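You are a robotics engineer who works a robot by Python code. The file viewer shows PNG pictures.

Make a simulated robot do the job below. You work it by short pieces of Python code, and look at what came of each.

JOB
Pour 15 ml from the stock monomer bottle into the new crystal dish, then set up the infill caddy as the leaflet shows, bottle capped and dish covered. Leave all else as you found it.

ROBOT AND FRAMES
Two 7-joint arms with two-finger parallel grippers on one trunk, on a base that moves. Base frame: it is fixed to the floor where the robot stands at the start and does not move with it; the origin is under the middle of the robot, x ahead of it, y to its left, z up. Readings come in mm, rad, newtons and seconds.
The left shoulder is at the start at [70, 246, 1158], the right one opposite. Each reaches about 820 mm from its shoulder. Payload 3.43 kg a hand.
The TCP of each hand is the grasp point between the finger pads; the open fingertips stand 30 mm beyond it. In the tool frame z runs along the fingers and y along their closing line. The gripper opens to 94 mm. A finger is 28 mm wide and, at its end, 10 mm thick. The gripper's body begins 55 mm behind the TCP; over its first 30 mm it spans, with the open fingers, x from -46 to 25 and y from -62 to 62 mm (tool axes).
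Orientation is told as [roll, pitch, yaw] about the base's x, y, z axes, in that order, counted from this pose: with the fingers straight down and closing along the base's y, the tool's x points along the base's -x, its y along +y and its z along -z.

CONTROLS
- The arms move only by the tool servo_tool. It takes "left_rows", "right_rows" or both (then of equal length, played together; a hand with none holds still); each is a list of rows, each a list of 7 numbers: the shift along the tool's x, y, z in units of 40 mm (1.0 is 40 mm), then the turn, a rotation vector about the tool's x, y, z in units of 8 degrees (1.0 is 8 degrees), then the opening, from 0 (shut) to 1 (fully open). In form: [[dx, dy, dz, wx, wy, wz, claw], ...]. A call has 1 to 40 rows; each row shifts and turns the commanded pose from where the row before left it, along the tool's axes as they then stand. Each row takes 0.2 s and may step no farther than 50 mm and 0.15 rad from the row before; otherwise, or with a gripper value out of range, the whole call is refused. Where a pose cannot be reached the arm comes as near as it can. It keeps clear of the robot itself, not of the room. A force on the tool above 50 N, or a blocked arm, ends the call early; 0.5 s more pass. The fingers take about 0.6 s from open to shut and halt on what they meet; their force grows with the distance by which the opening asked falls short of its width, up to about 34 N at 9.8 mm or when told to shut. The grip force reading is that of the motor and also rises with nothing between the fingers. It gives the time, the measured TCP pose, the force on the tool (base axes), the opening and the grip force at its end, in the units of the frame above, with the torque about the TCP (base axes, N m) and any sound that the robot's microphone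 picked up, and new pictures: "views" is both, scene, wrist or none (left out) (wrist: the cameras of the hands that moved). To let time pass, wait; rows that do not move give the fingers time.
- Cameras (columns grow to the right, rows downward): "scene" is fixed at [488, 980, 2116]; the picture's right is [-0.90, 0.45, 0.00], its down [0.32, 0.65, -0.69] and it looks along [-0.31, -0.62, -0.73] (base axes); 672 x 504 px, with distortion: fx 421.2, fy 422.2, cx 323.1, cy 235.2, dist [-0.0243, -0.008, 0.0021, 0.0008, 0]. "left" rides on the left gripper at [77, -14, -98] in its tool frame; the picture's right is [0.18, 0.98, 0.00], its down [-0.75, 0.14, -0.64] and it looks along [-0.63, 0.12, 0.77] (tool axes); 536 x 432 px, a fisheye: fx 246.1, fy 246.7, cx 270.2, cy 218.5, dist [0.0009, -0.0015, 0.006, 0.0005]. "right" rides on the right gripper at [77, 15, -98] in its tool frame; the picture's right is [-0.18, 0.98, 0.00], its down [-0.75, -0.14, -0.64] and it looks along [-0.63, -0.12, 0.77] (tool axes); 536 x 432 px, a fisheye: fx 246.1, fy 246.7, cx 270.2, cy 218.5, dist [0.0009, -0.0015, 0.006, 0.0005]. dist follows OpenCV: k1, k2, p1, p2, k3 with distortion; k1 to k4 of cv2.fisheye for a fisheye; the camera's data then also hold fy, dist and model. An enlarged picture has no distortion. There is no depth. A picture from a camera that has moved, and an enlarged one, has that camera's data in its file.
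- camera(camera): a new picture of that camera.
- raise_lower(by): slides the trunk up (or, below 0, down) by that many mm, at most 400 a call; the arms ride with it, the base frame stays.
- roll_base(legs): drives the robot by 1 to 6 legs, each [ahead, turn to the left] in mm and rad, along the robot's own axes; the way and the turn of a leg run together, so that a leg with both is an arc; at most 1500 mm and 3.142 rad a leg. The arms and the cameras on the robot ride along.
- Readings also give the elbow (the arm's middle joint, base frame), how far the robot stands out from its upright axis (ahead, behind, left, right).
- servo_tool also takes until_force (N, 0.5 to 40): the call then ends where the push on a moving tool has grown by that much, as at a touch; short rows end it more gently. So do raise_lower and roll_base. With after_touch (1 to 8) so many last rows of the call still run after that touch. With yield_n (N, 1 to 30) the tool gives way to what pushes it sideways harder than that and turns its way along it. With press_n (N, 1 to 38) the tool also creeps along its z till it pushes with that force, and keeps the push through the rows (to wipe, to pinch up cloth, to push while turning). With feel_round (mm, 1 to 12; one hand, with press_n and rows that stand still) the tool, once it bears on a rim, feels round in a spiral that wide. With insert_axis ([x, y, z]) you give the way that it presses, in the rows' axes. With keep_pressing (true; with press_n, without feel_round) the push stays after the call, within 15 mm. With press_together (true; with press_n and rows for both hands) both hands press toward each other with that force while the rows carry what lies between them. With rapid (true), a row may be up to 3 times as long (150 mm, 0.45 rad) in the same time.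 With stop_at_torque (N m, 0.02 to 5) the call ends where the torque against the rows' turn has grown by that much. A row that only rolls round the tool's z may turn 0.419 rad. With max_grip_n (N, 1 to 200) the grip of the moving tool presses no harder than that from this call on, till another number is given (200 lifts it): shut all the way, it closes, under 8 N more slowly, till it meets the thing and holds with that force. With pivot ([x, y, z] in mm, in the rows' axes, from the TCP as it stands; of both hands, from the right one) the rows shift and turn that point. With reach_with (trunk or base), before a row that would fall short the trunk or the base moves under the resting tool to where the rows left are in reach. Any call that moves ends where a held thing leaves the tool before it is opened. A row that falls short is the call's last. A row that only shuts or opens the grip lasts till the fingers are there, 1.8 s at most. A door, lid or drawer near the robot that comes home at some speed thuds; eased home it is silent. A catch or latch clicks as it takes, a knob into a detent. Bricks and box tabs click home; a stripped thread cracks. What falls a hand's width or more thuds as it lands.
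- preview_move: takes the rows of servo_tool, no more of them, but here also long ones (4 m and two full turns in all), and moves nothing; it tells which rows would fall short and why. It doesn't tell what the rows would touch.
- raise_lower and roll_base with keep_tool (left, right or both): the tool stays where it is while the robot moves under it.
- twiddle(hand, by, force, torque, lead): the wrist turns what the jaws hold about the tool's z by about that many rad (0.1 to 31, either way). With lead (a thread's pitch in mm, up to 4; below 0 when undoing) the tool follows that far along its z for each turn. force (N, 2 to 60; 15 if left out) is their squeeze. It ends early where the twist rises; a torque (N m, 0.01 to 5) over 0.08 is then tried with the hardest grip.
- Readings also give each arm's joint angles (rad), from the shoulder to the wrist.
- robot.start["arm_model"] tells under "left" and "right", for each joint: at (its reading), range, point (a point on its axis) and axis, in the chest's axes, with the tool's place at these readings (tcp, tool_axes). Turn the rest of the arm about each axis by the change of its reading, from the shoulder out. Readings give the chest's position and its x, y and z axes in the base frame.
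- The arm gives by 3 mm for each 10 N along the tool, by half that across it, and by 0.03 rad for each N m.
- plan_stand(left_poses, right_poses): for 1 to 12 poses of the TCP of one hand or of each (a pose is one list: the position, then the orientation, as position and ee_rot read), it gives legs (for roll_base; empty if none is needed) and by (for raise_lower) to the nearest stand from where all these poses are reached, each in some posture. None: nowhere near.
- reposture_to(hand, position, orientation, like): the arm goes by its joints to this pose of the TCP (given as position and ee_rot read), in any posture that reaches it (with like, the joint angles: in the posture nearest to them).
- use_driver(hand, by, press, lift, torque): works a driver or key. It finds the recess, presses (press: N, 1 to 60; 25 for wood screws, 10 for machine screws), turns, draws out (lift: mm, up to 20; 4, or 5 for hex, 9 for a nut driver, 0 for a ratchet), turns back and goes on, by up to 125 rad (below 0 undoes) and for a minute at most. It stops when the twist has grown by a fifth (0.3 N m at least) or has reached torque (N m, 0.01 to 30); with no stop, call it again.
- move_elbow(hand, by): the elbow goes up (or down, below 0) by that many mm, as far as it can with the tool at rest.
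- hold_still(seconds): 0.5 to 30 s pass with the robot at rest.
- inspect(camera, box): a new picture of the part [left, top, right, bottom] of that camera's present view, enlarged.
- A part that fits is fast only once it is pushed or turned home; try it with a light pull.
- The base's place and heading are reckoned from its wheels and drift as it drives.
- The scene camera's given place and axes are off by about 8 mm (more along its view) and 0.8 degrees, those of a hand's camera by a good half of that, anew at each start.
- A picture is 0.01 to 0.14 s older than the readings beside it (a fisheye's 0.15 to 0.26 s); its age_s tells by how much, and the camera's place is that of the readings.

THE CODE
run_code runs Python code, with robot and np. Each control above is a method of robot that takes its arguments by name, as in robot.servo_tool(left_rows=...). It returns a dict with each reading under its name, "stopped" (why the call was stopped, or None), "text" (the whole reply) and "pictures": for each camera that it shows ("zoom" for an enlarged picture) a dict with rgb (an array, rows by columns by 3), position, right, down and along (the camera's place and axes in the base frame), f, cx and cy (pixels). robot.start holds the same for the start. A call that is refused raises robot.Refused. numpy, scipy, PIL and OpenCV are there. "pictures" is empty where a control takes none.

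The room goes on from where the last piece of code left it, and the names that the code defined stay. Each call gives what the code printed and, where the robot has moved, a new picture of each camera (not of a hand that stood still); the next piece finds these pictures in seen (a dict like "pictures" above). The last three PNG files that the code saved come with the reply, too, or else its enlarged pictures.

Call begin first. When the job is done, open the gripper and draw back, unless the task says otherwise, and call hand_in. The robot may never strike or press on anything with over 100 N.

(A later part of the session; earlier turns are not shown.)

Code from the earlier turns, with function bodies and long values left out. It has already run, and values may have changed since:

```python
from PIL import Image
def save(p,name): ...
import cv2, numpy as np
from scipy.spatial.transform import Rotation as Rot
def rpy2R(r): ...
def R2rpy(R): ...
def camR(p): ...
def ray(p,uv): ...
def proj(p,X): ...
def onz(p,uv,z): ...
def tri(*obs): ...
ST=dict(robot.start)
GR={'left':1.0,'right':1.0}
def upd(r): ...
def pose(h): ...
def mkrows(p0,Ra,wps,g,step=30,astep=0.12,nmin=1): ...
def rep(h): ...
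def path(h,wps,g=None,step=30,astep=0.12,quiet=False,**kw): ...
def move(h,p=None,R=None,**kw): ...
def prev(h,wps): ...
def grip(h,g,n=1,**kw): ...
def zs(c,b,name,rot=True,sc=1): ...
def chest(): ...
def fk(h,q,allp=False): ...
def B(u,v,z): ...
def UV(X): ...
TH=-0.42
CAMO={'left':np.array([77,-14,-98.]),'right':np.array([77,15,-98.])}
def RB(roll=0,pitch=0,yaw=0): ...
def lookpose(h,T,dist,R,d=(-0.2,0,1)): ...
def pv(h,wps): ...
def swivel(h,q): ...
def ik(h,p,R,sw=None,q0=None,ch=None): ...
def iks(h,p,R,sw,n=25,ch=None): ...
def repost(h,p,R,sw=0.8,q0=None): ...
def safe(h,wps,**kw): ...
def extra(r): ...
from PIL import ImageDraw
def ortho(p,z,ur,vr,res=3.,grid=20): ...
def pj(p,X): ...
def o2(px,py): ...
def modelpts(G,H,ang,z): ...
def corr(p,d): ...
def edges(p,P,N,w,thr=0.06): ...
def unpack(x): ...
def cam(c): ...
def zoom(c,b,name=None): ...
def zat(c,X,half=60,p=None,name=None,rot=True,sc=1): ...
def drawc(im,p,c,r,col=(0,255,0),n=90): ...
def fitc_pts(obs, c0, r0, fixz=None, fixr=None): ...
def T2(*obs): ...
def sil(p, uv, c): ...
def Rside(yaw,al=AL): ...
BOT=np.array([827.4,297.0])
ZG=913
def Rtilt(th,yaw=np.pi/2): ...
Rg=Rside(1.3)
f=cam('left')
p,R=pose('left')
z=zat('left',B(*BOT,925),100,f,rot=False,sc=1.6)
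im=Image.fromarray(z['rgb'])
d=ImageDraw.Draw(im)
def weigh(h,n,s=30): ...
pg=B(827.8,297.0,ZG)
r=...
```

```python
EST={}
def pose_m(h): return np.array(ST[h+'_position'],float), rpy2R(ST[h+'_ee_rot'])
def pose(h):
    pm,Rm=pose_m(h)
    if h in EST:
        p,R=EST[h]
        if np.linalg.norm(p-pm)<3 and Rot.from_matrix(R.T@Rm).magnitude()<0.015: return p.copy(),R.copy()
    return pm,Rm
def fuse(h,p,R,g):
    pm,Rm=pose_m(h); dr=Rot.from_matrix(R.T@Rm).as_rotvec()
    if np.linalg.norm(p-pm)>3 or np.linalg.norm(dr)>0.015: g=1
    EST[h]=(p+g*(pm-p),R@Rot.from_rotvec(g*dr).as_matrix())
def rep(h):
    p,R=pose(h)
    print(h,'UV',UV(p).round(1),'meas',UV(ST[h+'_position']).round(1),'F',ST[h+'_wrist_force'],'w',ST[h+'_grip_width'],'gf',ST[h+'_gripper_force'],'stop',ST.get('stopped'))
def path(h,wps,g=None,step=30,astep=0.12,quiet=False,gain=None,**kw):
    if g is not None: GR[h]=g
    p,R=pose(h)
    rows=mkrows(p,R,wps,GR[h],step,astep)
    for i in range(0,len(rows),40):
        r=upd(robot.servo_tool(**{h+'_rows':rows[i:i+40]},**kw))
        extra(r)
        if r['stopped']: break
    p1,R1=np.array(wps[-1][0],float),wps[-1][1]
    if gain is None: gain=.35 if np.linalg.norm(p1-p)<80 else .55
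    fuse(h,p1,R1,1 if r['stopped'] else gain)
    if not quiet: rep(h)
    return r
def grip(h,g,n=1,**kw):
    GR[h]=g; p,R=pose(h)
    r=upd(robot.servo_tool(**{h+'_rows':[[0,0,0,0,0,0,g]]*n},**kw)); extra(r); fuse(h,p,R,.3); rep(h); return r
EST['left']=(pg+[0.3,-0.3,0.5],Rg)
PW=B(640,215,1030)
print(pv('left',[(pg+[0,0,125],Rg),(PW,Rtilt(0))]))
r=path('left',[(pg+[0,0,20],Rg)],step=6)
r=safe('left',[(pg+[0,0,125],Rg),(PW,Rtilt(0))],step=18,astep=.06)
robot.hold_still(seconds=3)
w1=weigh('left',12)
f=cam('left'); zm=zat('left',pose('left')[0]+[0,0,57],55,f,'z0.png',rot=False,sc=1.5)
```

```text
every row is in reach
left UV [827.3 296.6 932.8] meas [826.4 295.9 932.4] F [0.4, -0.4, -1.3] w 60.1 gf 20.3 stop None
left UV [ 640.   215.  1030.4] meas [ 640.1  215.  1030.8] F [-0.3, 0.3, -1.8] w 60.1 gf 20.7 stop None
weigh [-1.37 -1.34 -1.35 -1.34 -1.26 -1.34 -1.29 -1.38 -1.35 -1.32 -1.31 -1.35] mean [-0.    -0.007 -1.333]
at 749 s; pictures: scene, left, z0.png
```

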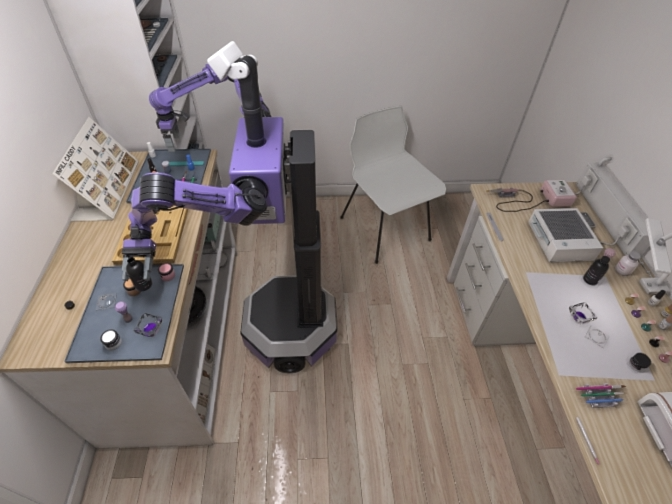

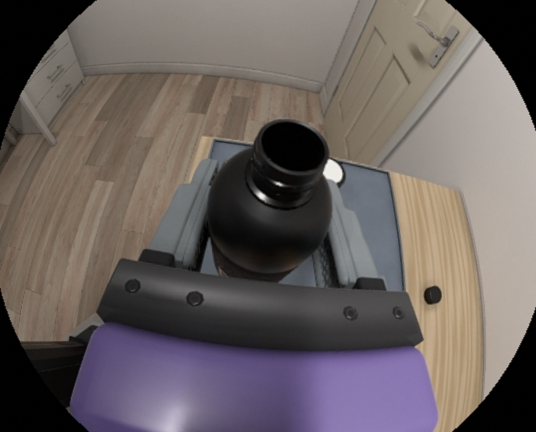

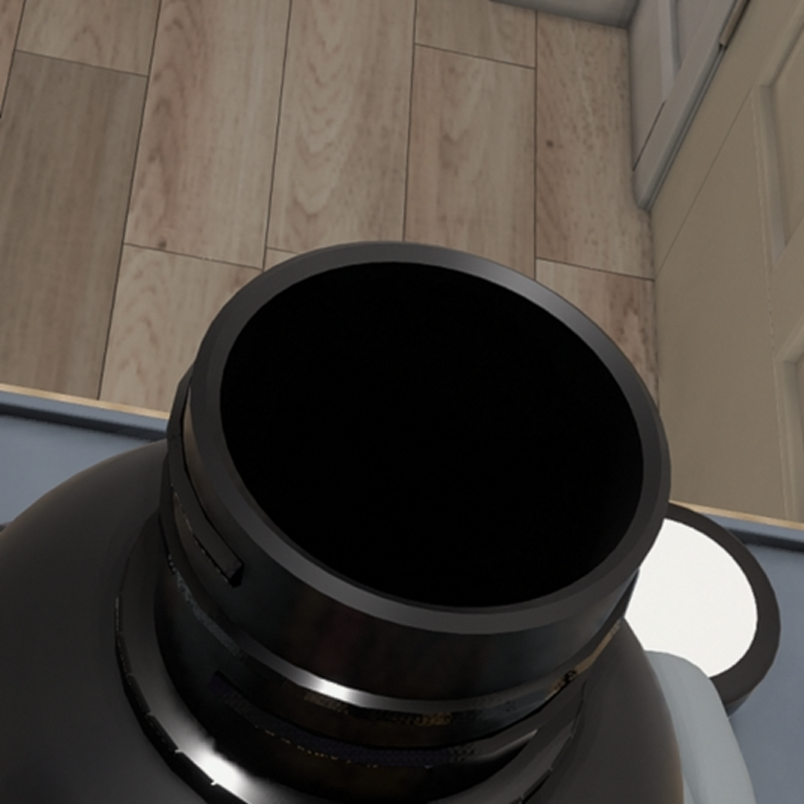

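```python
p,R=pose_m('left')
m,e=fitc_pts([(zm,[(395,262),(221,400),(290,545),(470,607),(643,460),(560,325),(600,560),(260,310)])],(640,215,1088),10.45,fixr=10.45); print(m,e,UV(p))
MO=R.T@(B(*m[:3])-p); print('mouth in tool',MO, 'nominal',Rg.T@[0,0,58])
AX=Rg.T@[0,0,1.]
WT=Rtilt(0).T@B(0,1,0)
LIP=MO+11.75*WT
prof=np.array([(0,11.75),(4,12.6),(14,12.6),(18,14.7),(20,15),(23,20.4),(26,23.5),(29.5,25.6),(34,28),(40,29.5),(135,29.5)])
ss=np.linspace(0,135,136); rr=np.interp(ss,prof[:,0],prof[:,1]); ph=np.linspace(0,2*np.pi,48)
E2=np.cross(AX,WT)
BP=np.array([MO-s*AX+r*(np.cos(a)*WT+np.sin(a)*E2) for s,r in zip(ss,rr) for a in ph])
DISH=np.array([622.3,322.0]); DY=-0.246
def clear(p,R):
    X=(p+BP@R.T)@Rot.from_euler('z',TH).as_matrix()
    q=(X[:,:2]-DISH)@np.array([[np.cos(DY),-np.sin(DY)],[np.sin(DY),np.cos(DY)]])
    dd=np.c_[np.maximum(np.abs(q)-35.5,0),np.maximum(X[:,2]-878.7,0)]
    return min(np.linalg.norm(dd,axis=1).min(),X[:,2].min()-838)
def pourpose(deg,vl=312):
    R=Rtilt(np.radians(deg))
    for z in np.arange(893,1100,1.):
        p=B(DISH[0],vl,z)-R@LIP
        if clear(p,R)>5: return p,R,z
for dg in [0,20,40,50,60,65,70,75,80,85,90,95]:
    p,R,z=pourpose(dg); print(dg,z,UV(p).round(1),UV(p+R@CAMO['left']).round(0))
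```

```text
[ 642.044  216.524 1087.611   10.45 ] 0.07868930870892306 [ 640.069  214.979 1030.8  ]
mouth in tool [ 52.087   1.926 -22.737] nominal [ 52.566   0.    -24.512]
0 1019.0 [620.4 298.8 962.2] [ 606.  243. 1073.]
20 1017.0 [620.4 280.2 968.1] [ 606.  265. 1092.]
40 958.0 [620.4 265.4 922.9] [ 606.  294. 1044.]
50 944.0 [620.4 260.  917.6] [ 606.  309. 1032.]
60 926.0 [620.4 256.2 909. ] [ 606.  324. 1013.]
65 917.0 [620.4 254.9 904.9] [ 606.  332. 1003.]
70 913.0 [620.4 254.1 905.9] [606. 339. 997.]
75 909.0 [620.4 253.7 907. ] [606. 347. 990.]
80 905.0 [620.4 253.8 908.1] [606. 354. 983.]
85 901.0 [620.4 254.3 909.2] [606. 360. 975.]
90 897.0 [620.4 255.2 910.2] [606. 366. 966.]
95 894.0 [620.4 256.5 912.1] [606. 372. 958.]
at 749 s; pictures: none, as the robot has not moved
```

```python
def PP(dg,dz=0):
    z=np.interp(dg,[0,20,40,50,60,65,70,75,80,85,90,95],[1060,1025,970,948,928,919,914,909,905,901,897,894])+dz
    R=Rtilt(np.radians(dg)); return B(DISH[0]+1,312,z)-R@LIP,R
wps=[PP(d) for d in [0,20,40,50,60,65]]
print(pv('left',wps+[PP(d) for d in [75,85,95]]))
r=safe('left',wps,step=12,astep=.04)
print(ST['left_joint angles'])
robot.hold_still(seconds=2)
f=cam('left')
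z=zat('left',B(622,322,860),80,f,'z0.png',rot=False,sc=1.3)
z=zat('scene',B(622,322,900)+[0,0,0],40,None,'z1.png')
```

```text
every row is in reach
left UV [621.7 255.  907.2] meas [622.  255.1 907.4] F [0.6, 0.7, -1.4] w 60.0 gf 20.1 stop None
[2.288, 1.344, 0.492, 1.93, -1.168, -1.382, -0.686]
at 759 s; pictures: scene, left, z0.png, z1.png
```

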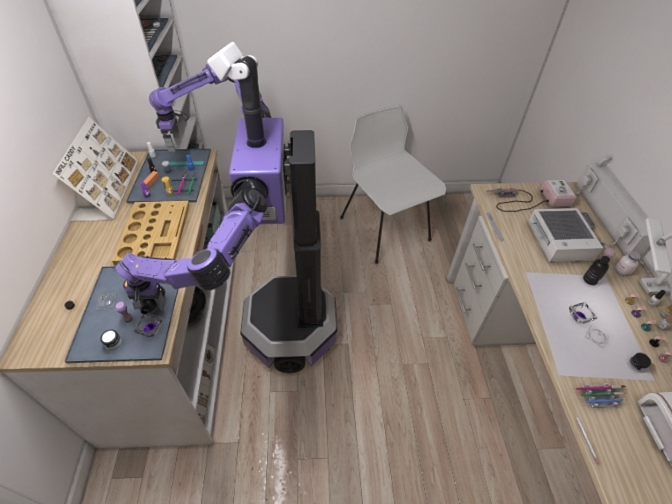

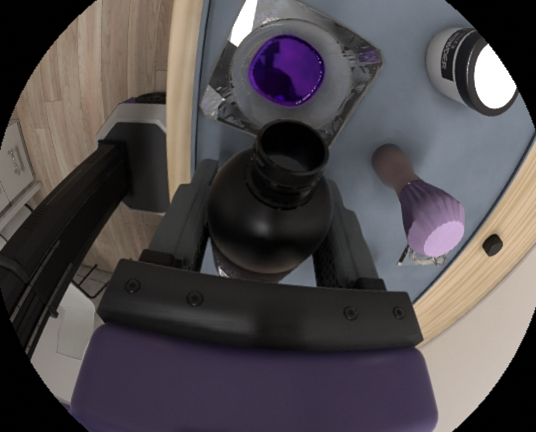

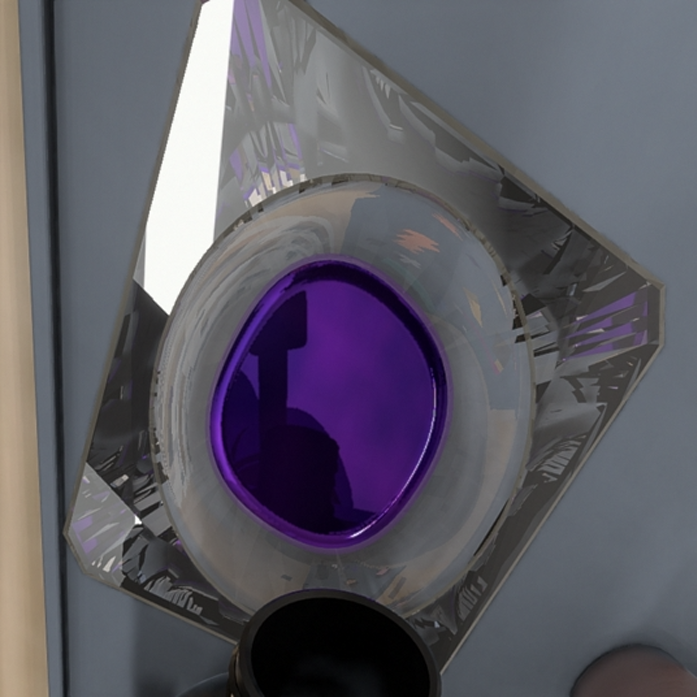

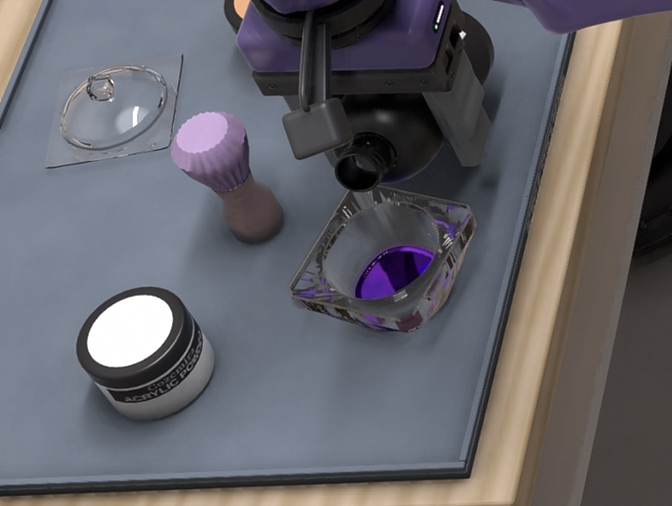

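```python
PICS={}
def tilt(dg,wait=2,astep=.012):
    r=path('left',[PP(dg)],astep=astep,gain=0,quiet=True)
    robot.hold_still(seconds=wait)
    f=cam('left'); z=zat('left',B(622,312,872),75,f,rot=False,sc=1.2); s=zat('scene',B(622,322,885),22)
    PICS[dg]=(z,s)
    a=np.zeros((z['rgb'].shape[0],z['rgb'].shape[1]+s['rgb'].shape[1],3),np.uint8); a[:,:z['rgb'].shape[1]]=z['rgb']; a[:s['rgb'].shape[0],z['rgb'].shape[1]:]=s['rgb']
    Image.fromarray(a).save('z0.png'); print(dg,'tilt meas',np.degrees(np.arccos((pose_m('left')[1]@AX)[2])).round(2),r['stopped'])
tilt(72)
```

```text
72 tilt meas 71.88 None
at 764 s; pictures: scene, left, z0.png
```

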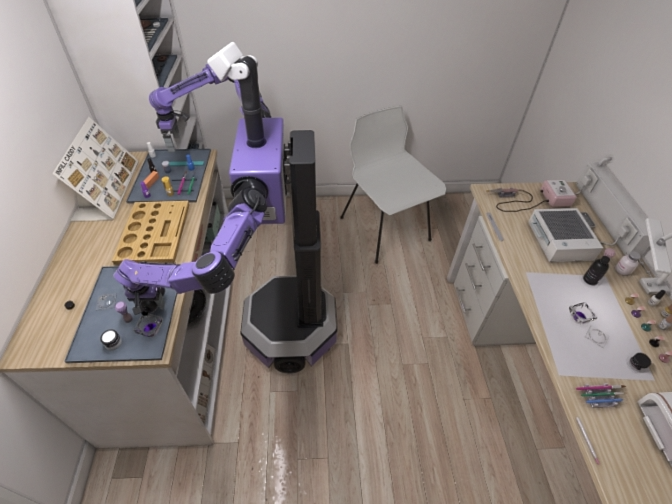

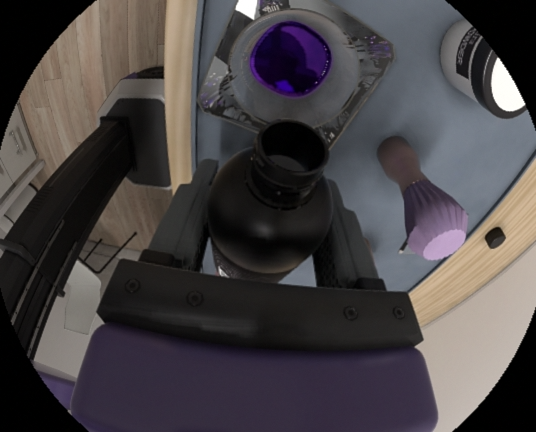

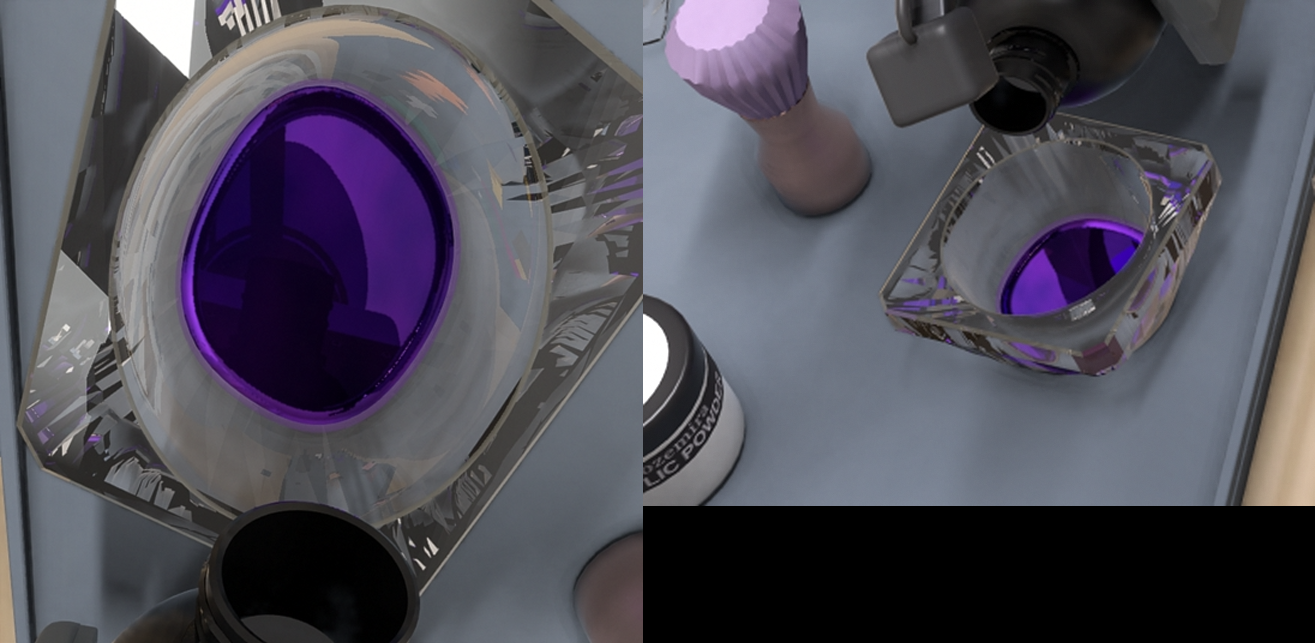

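```python
def mouth():
    z=zoom('left',[245,105,335,195]); return np.clip((z['rgb']/255.)**0.6*255,0,255).astype(np.uint8)
m72=mouth(); tilt(74); m74=mouth()
Image.fromarray(np.hstack([m72,m74])).save('z1.png')
```

```text
74 tilt meas 73.82 None
at 766 s; pictures: scene, z0.png, z1.png
```

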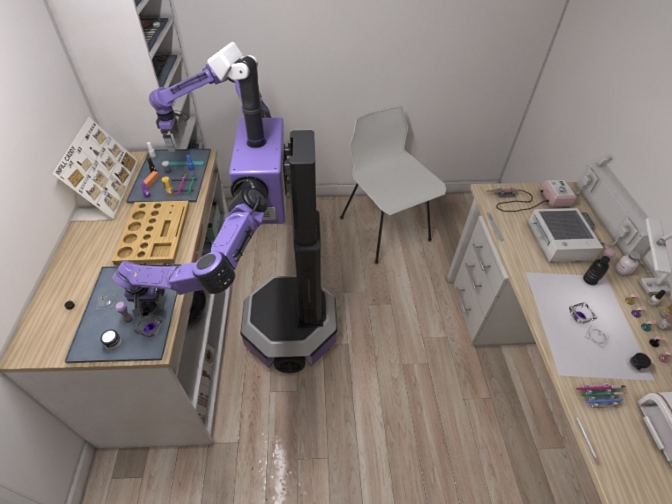

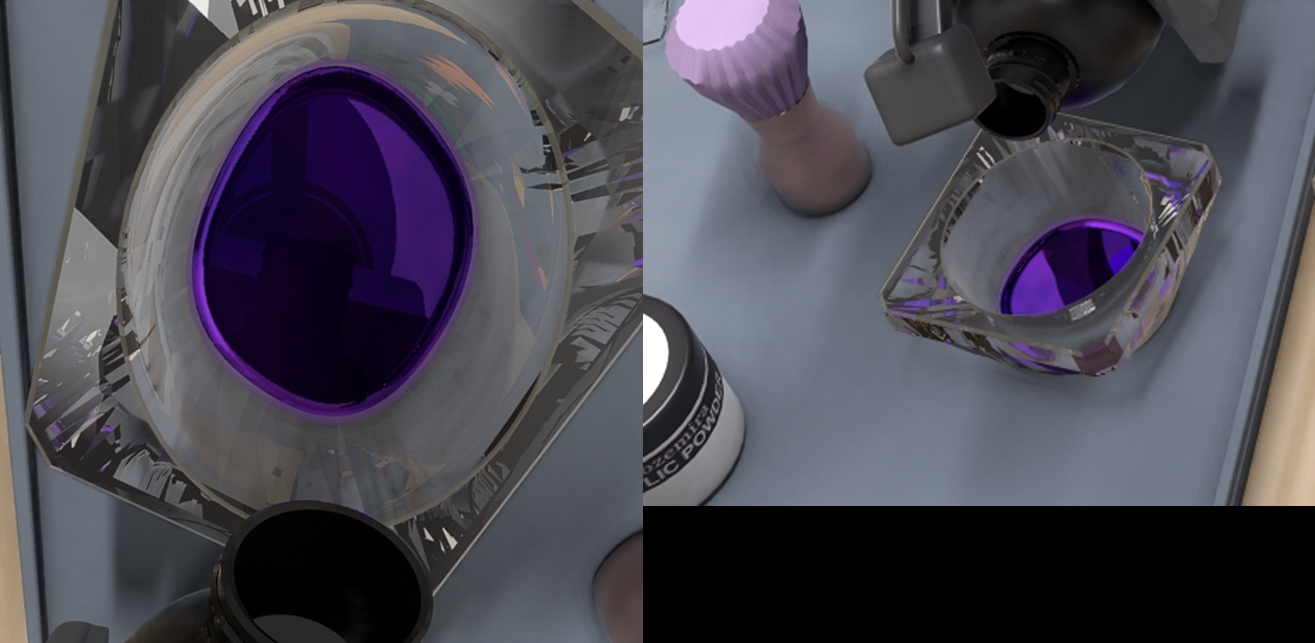

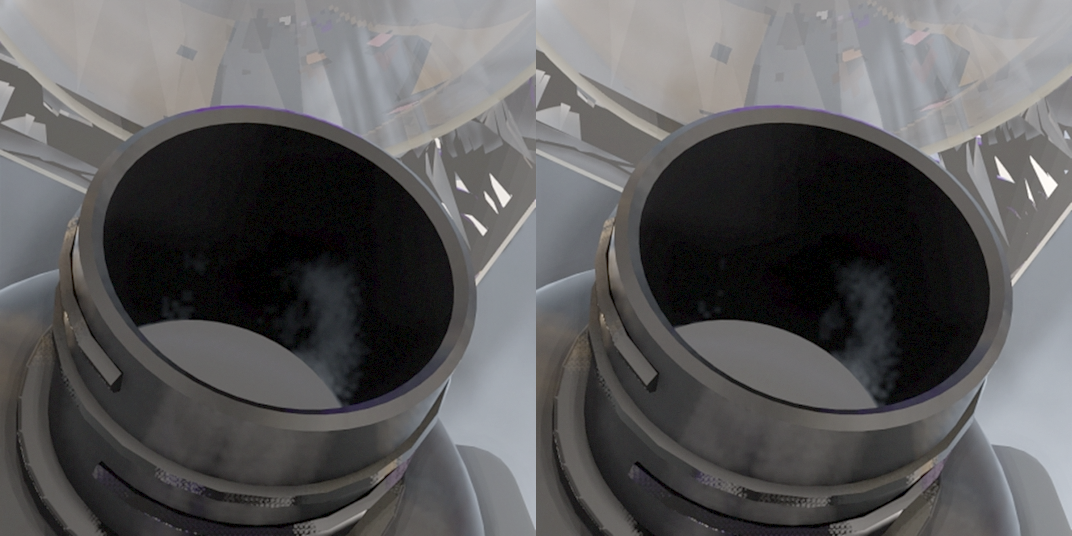

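```python
def lipimg():
    return zoom('left',[255,75,325,145])['rgb']
def purp(im):
    im=im.astype(float); return ((im[...,2]>im[...,1]*1.5+12)&(im[...,0]>im[...,1]*1.15+4))
def step(dg,wait=1.5):
    r=path('left',[PP(dg)],astep=.012,gain=0,quiet=True)
    a=zoom('scene',[135,310,165,338])['rgb']; l1=lipimg()
    robot.hold_still(seconds=wait)
    b=zoom('scene',[135,310,165,338])['rgb']; l2=lipimg()
    return a,b,l1,l2
def dif(a,b): 
    d=np.abs(cv2.GaussianBlur(a,(0,0),1.5).astype(float)-cv2.GaussianBlur(b,(0,0),1.5)).max(2); return int((d>18).sum())
def show4(o,name='z0.png'):
    ims=[cv2.resize(x,(int(x.shape[1]*380/x.shape[0]),380)) for x in o]; Image.fromarray(np.hstack(ims)).save(name)
o=step(75); show4(o); print(dif(o[0],o[1]),dif(o[2],o[3]),[int(purp(x).sum()) for x in o]); LAST=o
```

```text
1010 13180 [17244, 17182, 58467, 58642]
at 769 s; pictures: scene, z0.png
```

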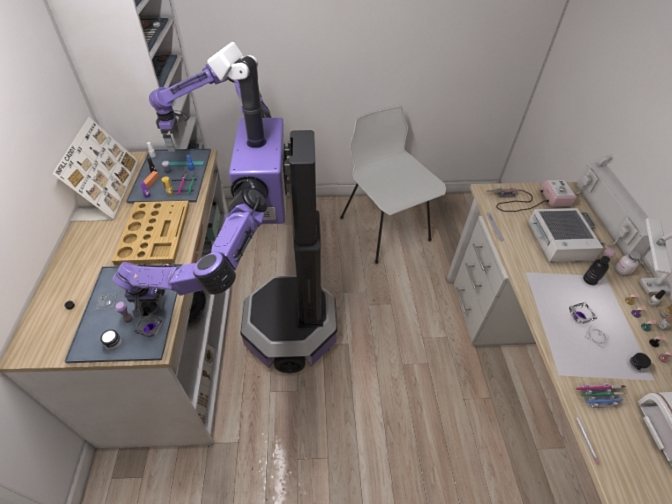

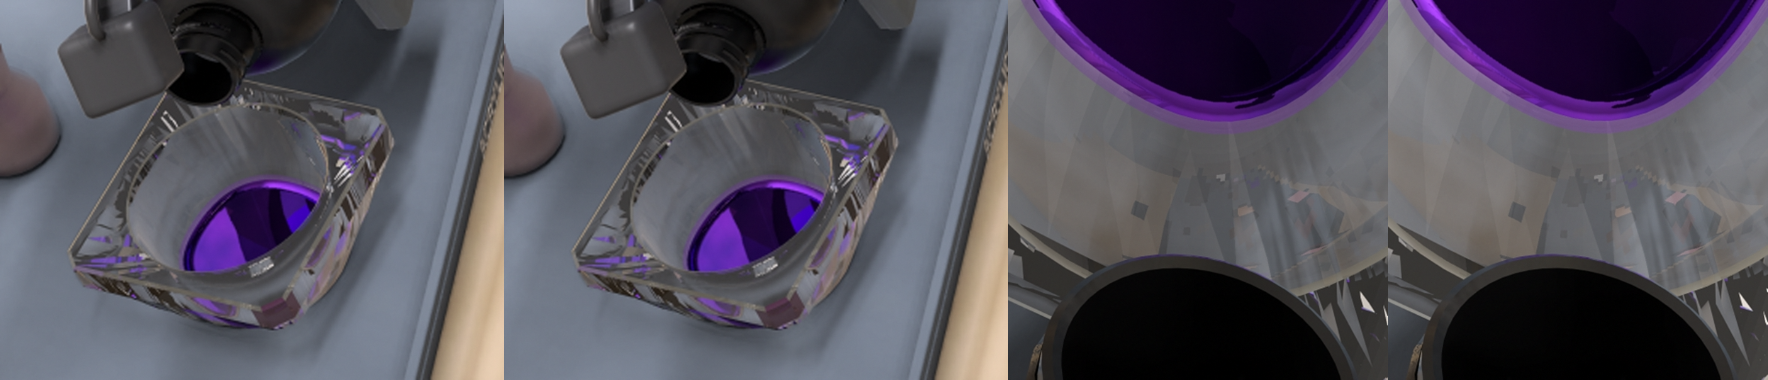

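```python
o=step(76.5); show4(o)
```

```text
at 771 s; pictures: scene, z0.png
```

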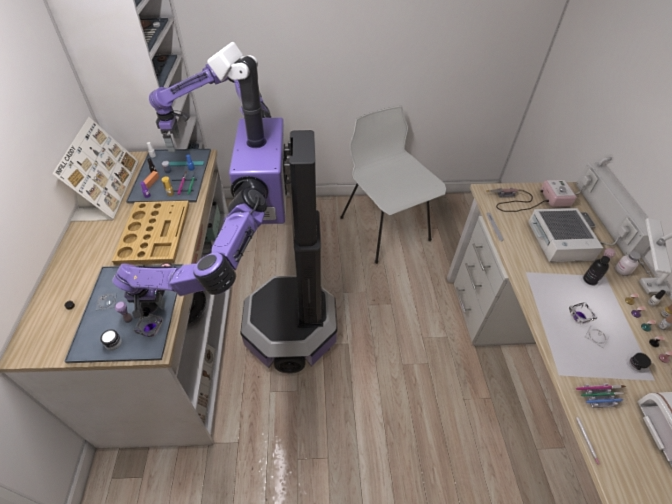

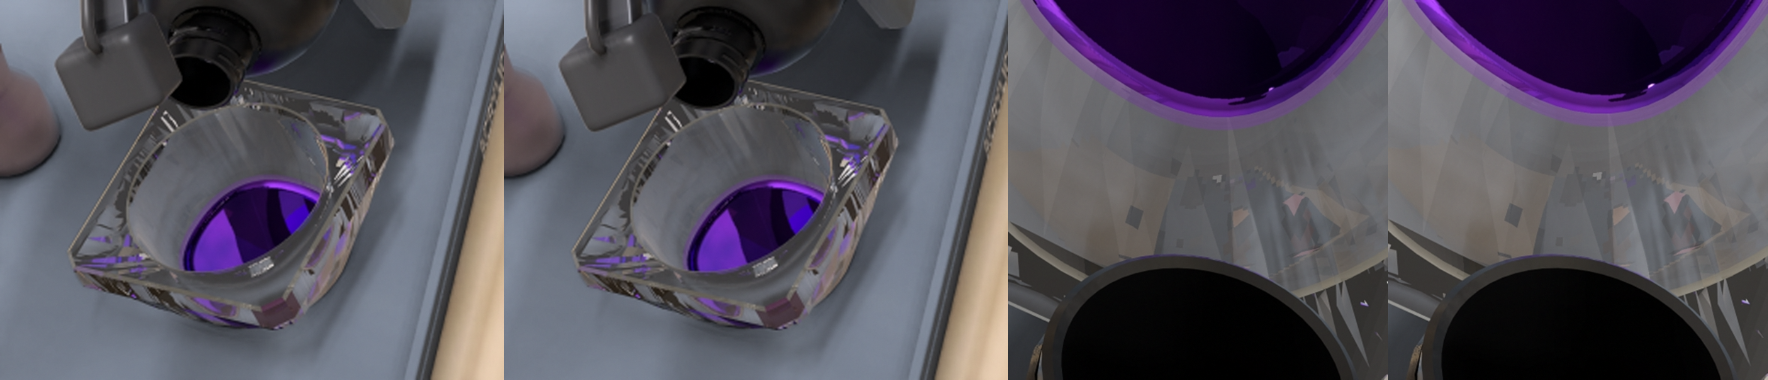

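```python
o=step(78); show4(o)
```

```text
at 774 s; pictures: scene, z0.png
```

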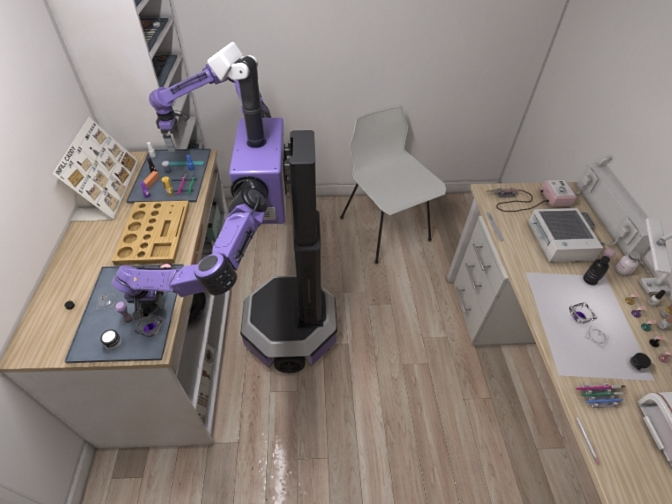

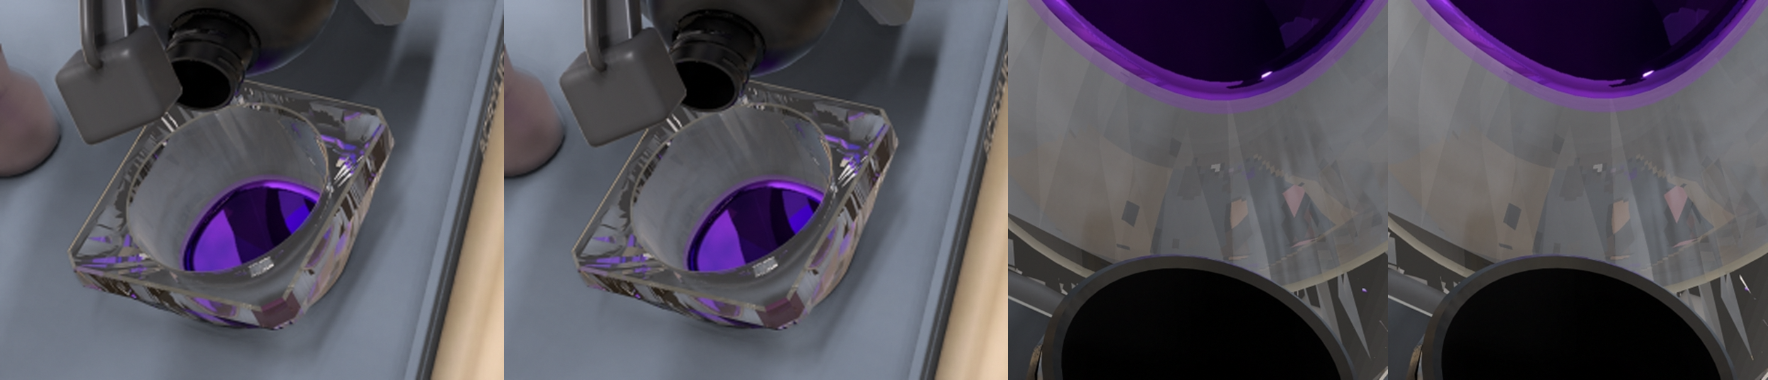

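```python
o=step(79.3); show4(o)
```

```text
at 776 s; pictures: scene, z0.png
```

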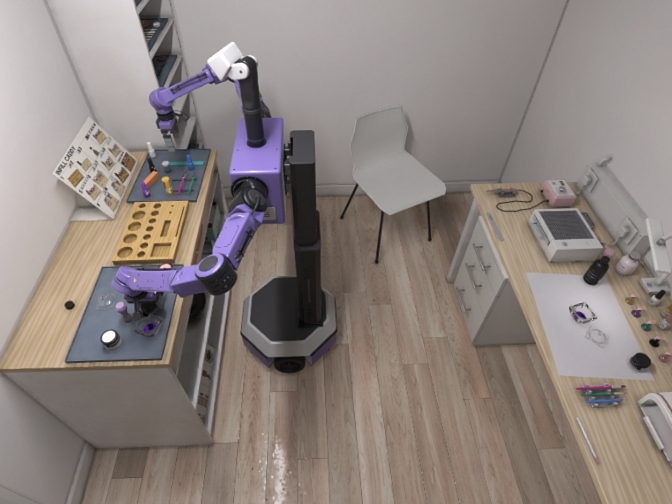

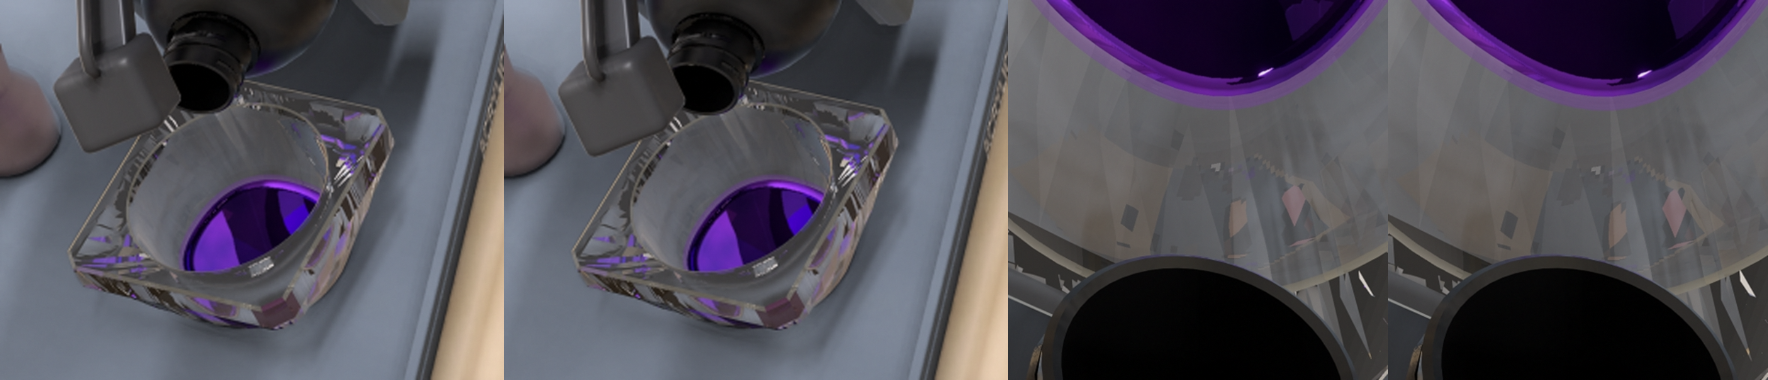

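```python
w2=weigh('left',5)
if w2.mean()<-1.29:
    o=step(80.6); show4(o)
```

```text
weigh [-1.35 -1.31 -1.27 -1.33 -1.32] mean [-0.018 -0.01  -1.316]
at 928 s; pictures: scene, z0.png
```

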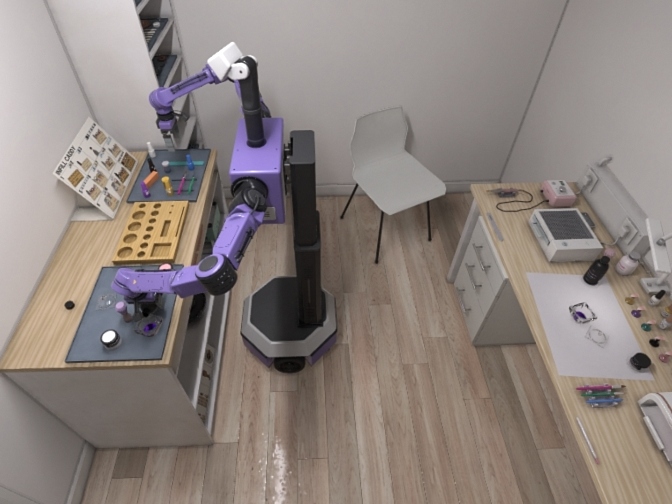

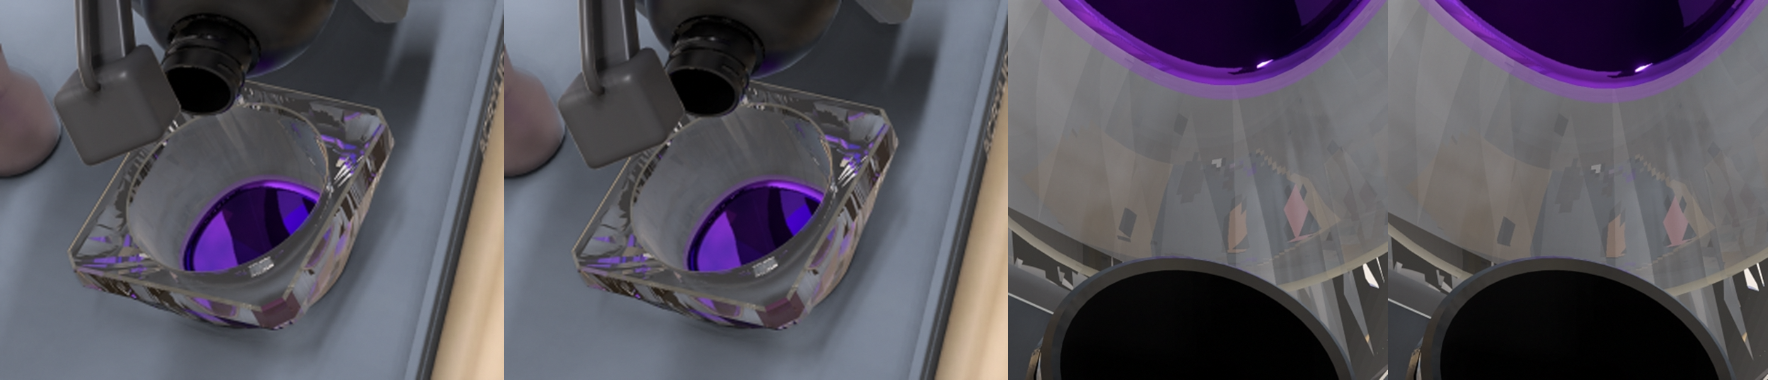

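```python
o=step(81.9); show4(o)
```

```text
at 931 s; pictures: scene, z0.png
```

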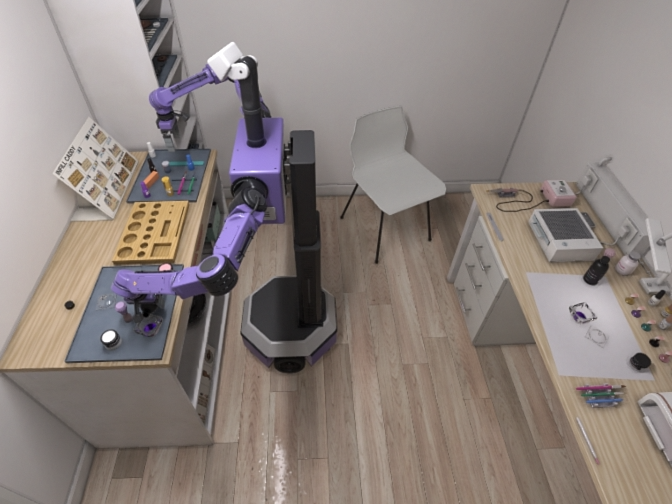

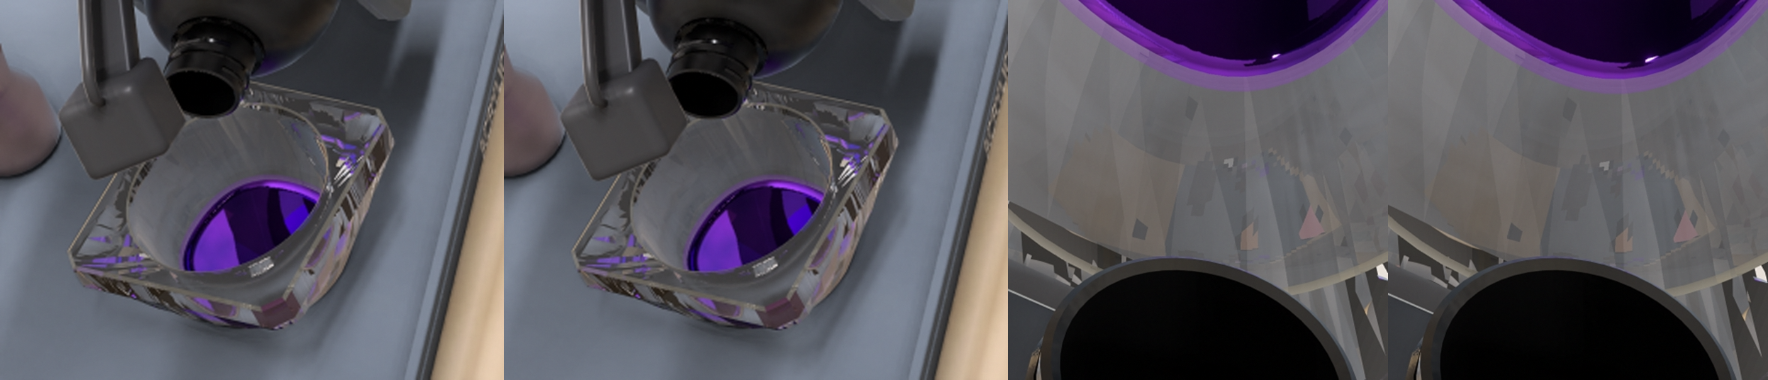

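```python
o=step(83.1); show4(o); rep('left')
```

```text
left UV [621.4 254.  908.8] meas [621.5 253.8 909.5] F [-0.4, 0.6, -0.7] w 59.5 gf 20.4 stop None
at 933 s; pictures: scene, z0.png
```

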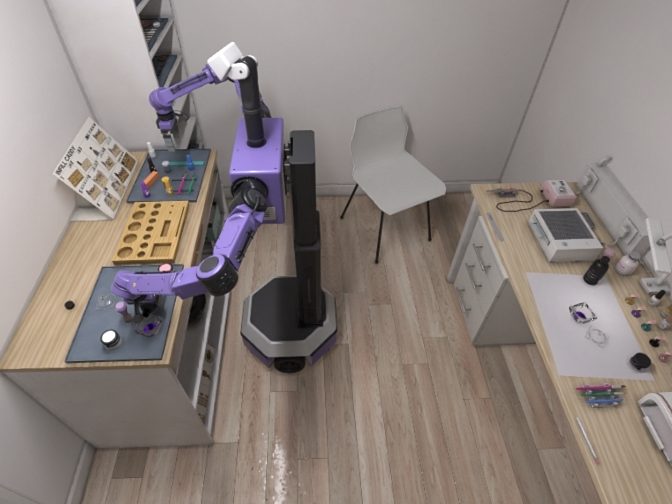

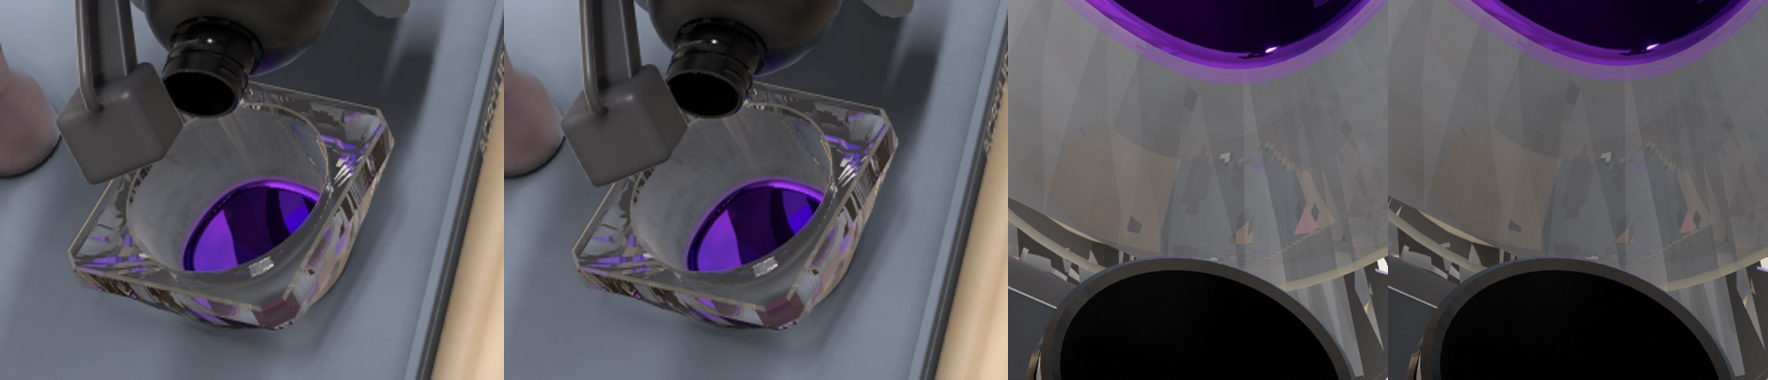

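```python
o=step(84.3); show4(o)
```

```text
at 935 s; pictures: scene, z0.png
```

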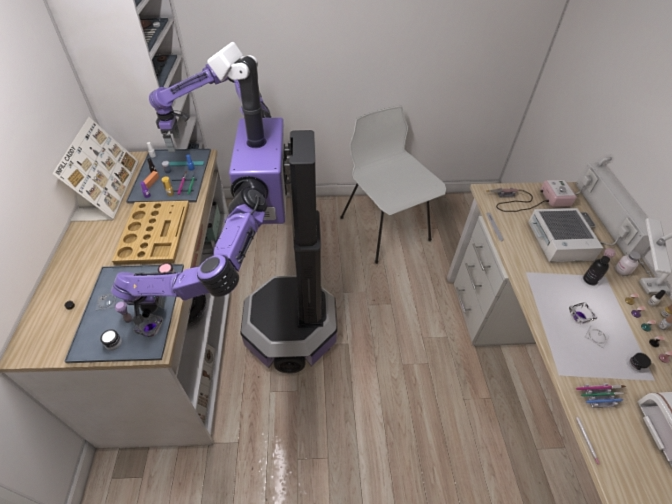

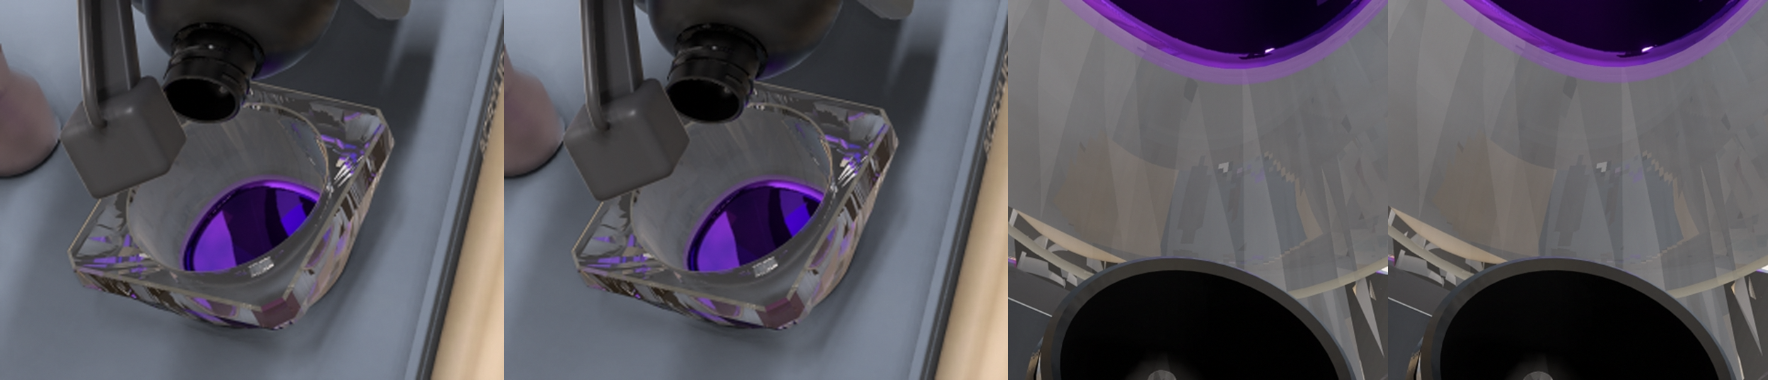

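```python
a=mouth(); robot.hold_still(seconds=2); b=mouth(); Image.fromarray(np.hstack([a,b])).save('z1.png')
```

```text
at 937 s; pictures: scene, z1.png
```

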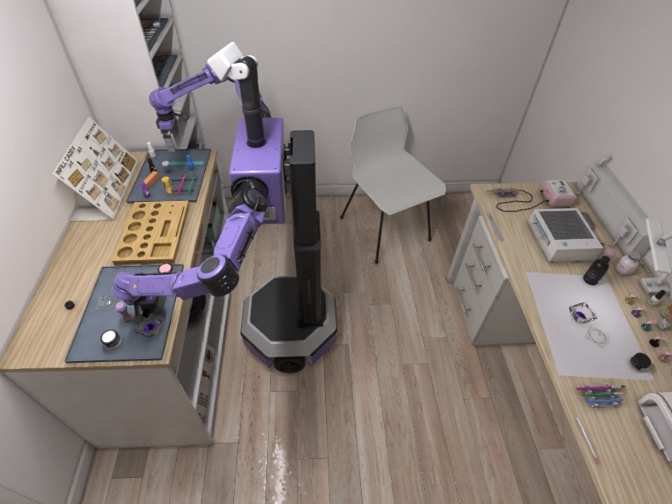

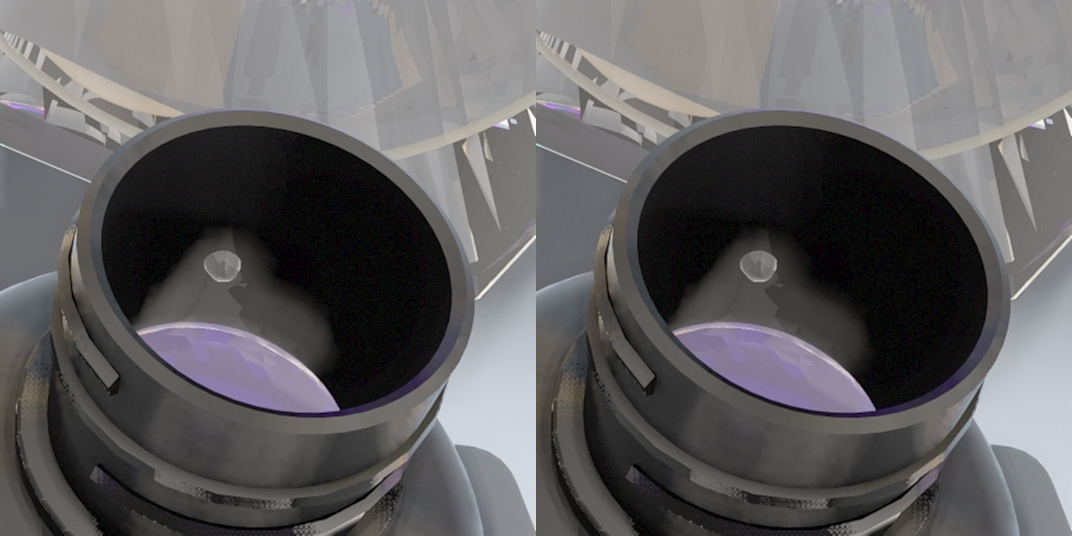

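```python
def lipimg():
    z=zoom('left',[235,60,345,180]); return np.clip((z['rgb']/255.)**0.8*255,0,255).astype(np.uint8)
o=step(85.0,2); show4(o)
```

```text
at 940 s; pictures: scene, z0.png
```

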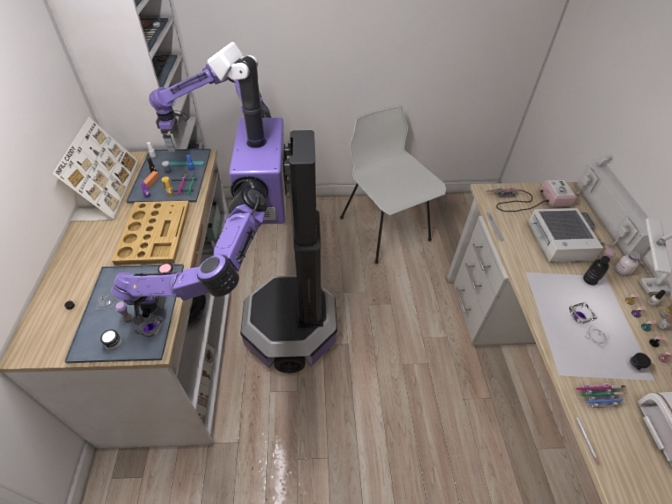

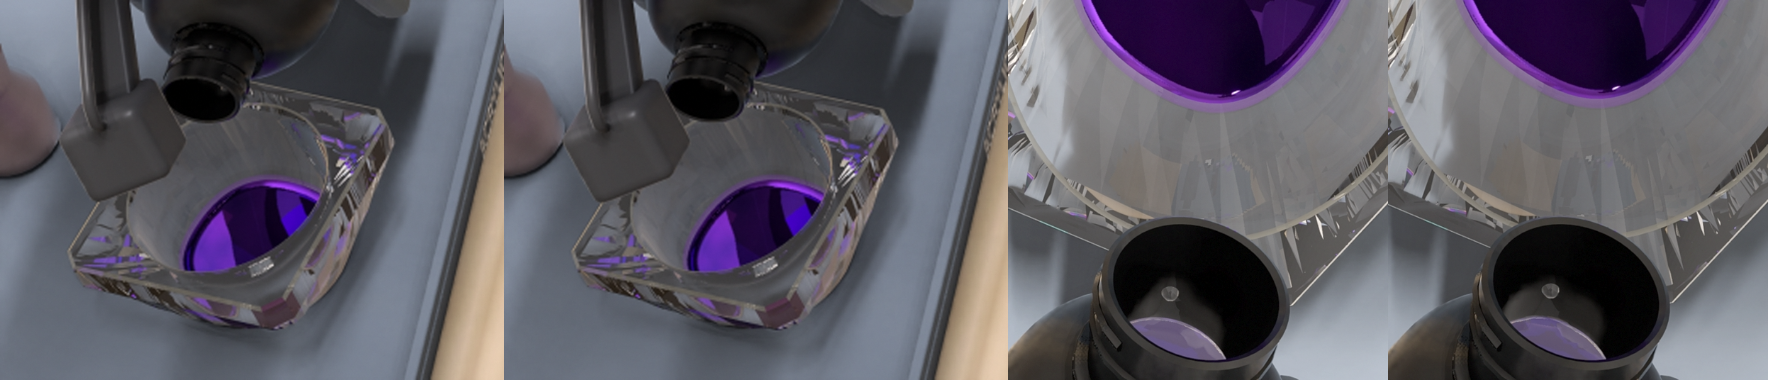

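```python
def mt(): 
    Rm=pose_m('left')[1]; q=np.array(ST['left_joint angles']); c,Rc=chest(); Rf=Rc@fk('left',q)[1]
    return np.degrees(np.arccos((Rm@AX)[2])).round(2), np.degrees(np.arccos((Rf@AX)[2])).round(2)
upd(robot.hold_still(seconds=.5)); print(mt())
o=step(85.7,2); show4(o); upd(robot.hold_still(seconds=.5)); print(mt())
```

```text
(np.float64(84.82), np.float64(84.74))
(np.float64(85.57), np.float64(85.55))
at 944 s; pictures: scene, z0.png
```

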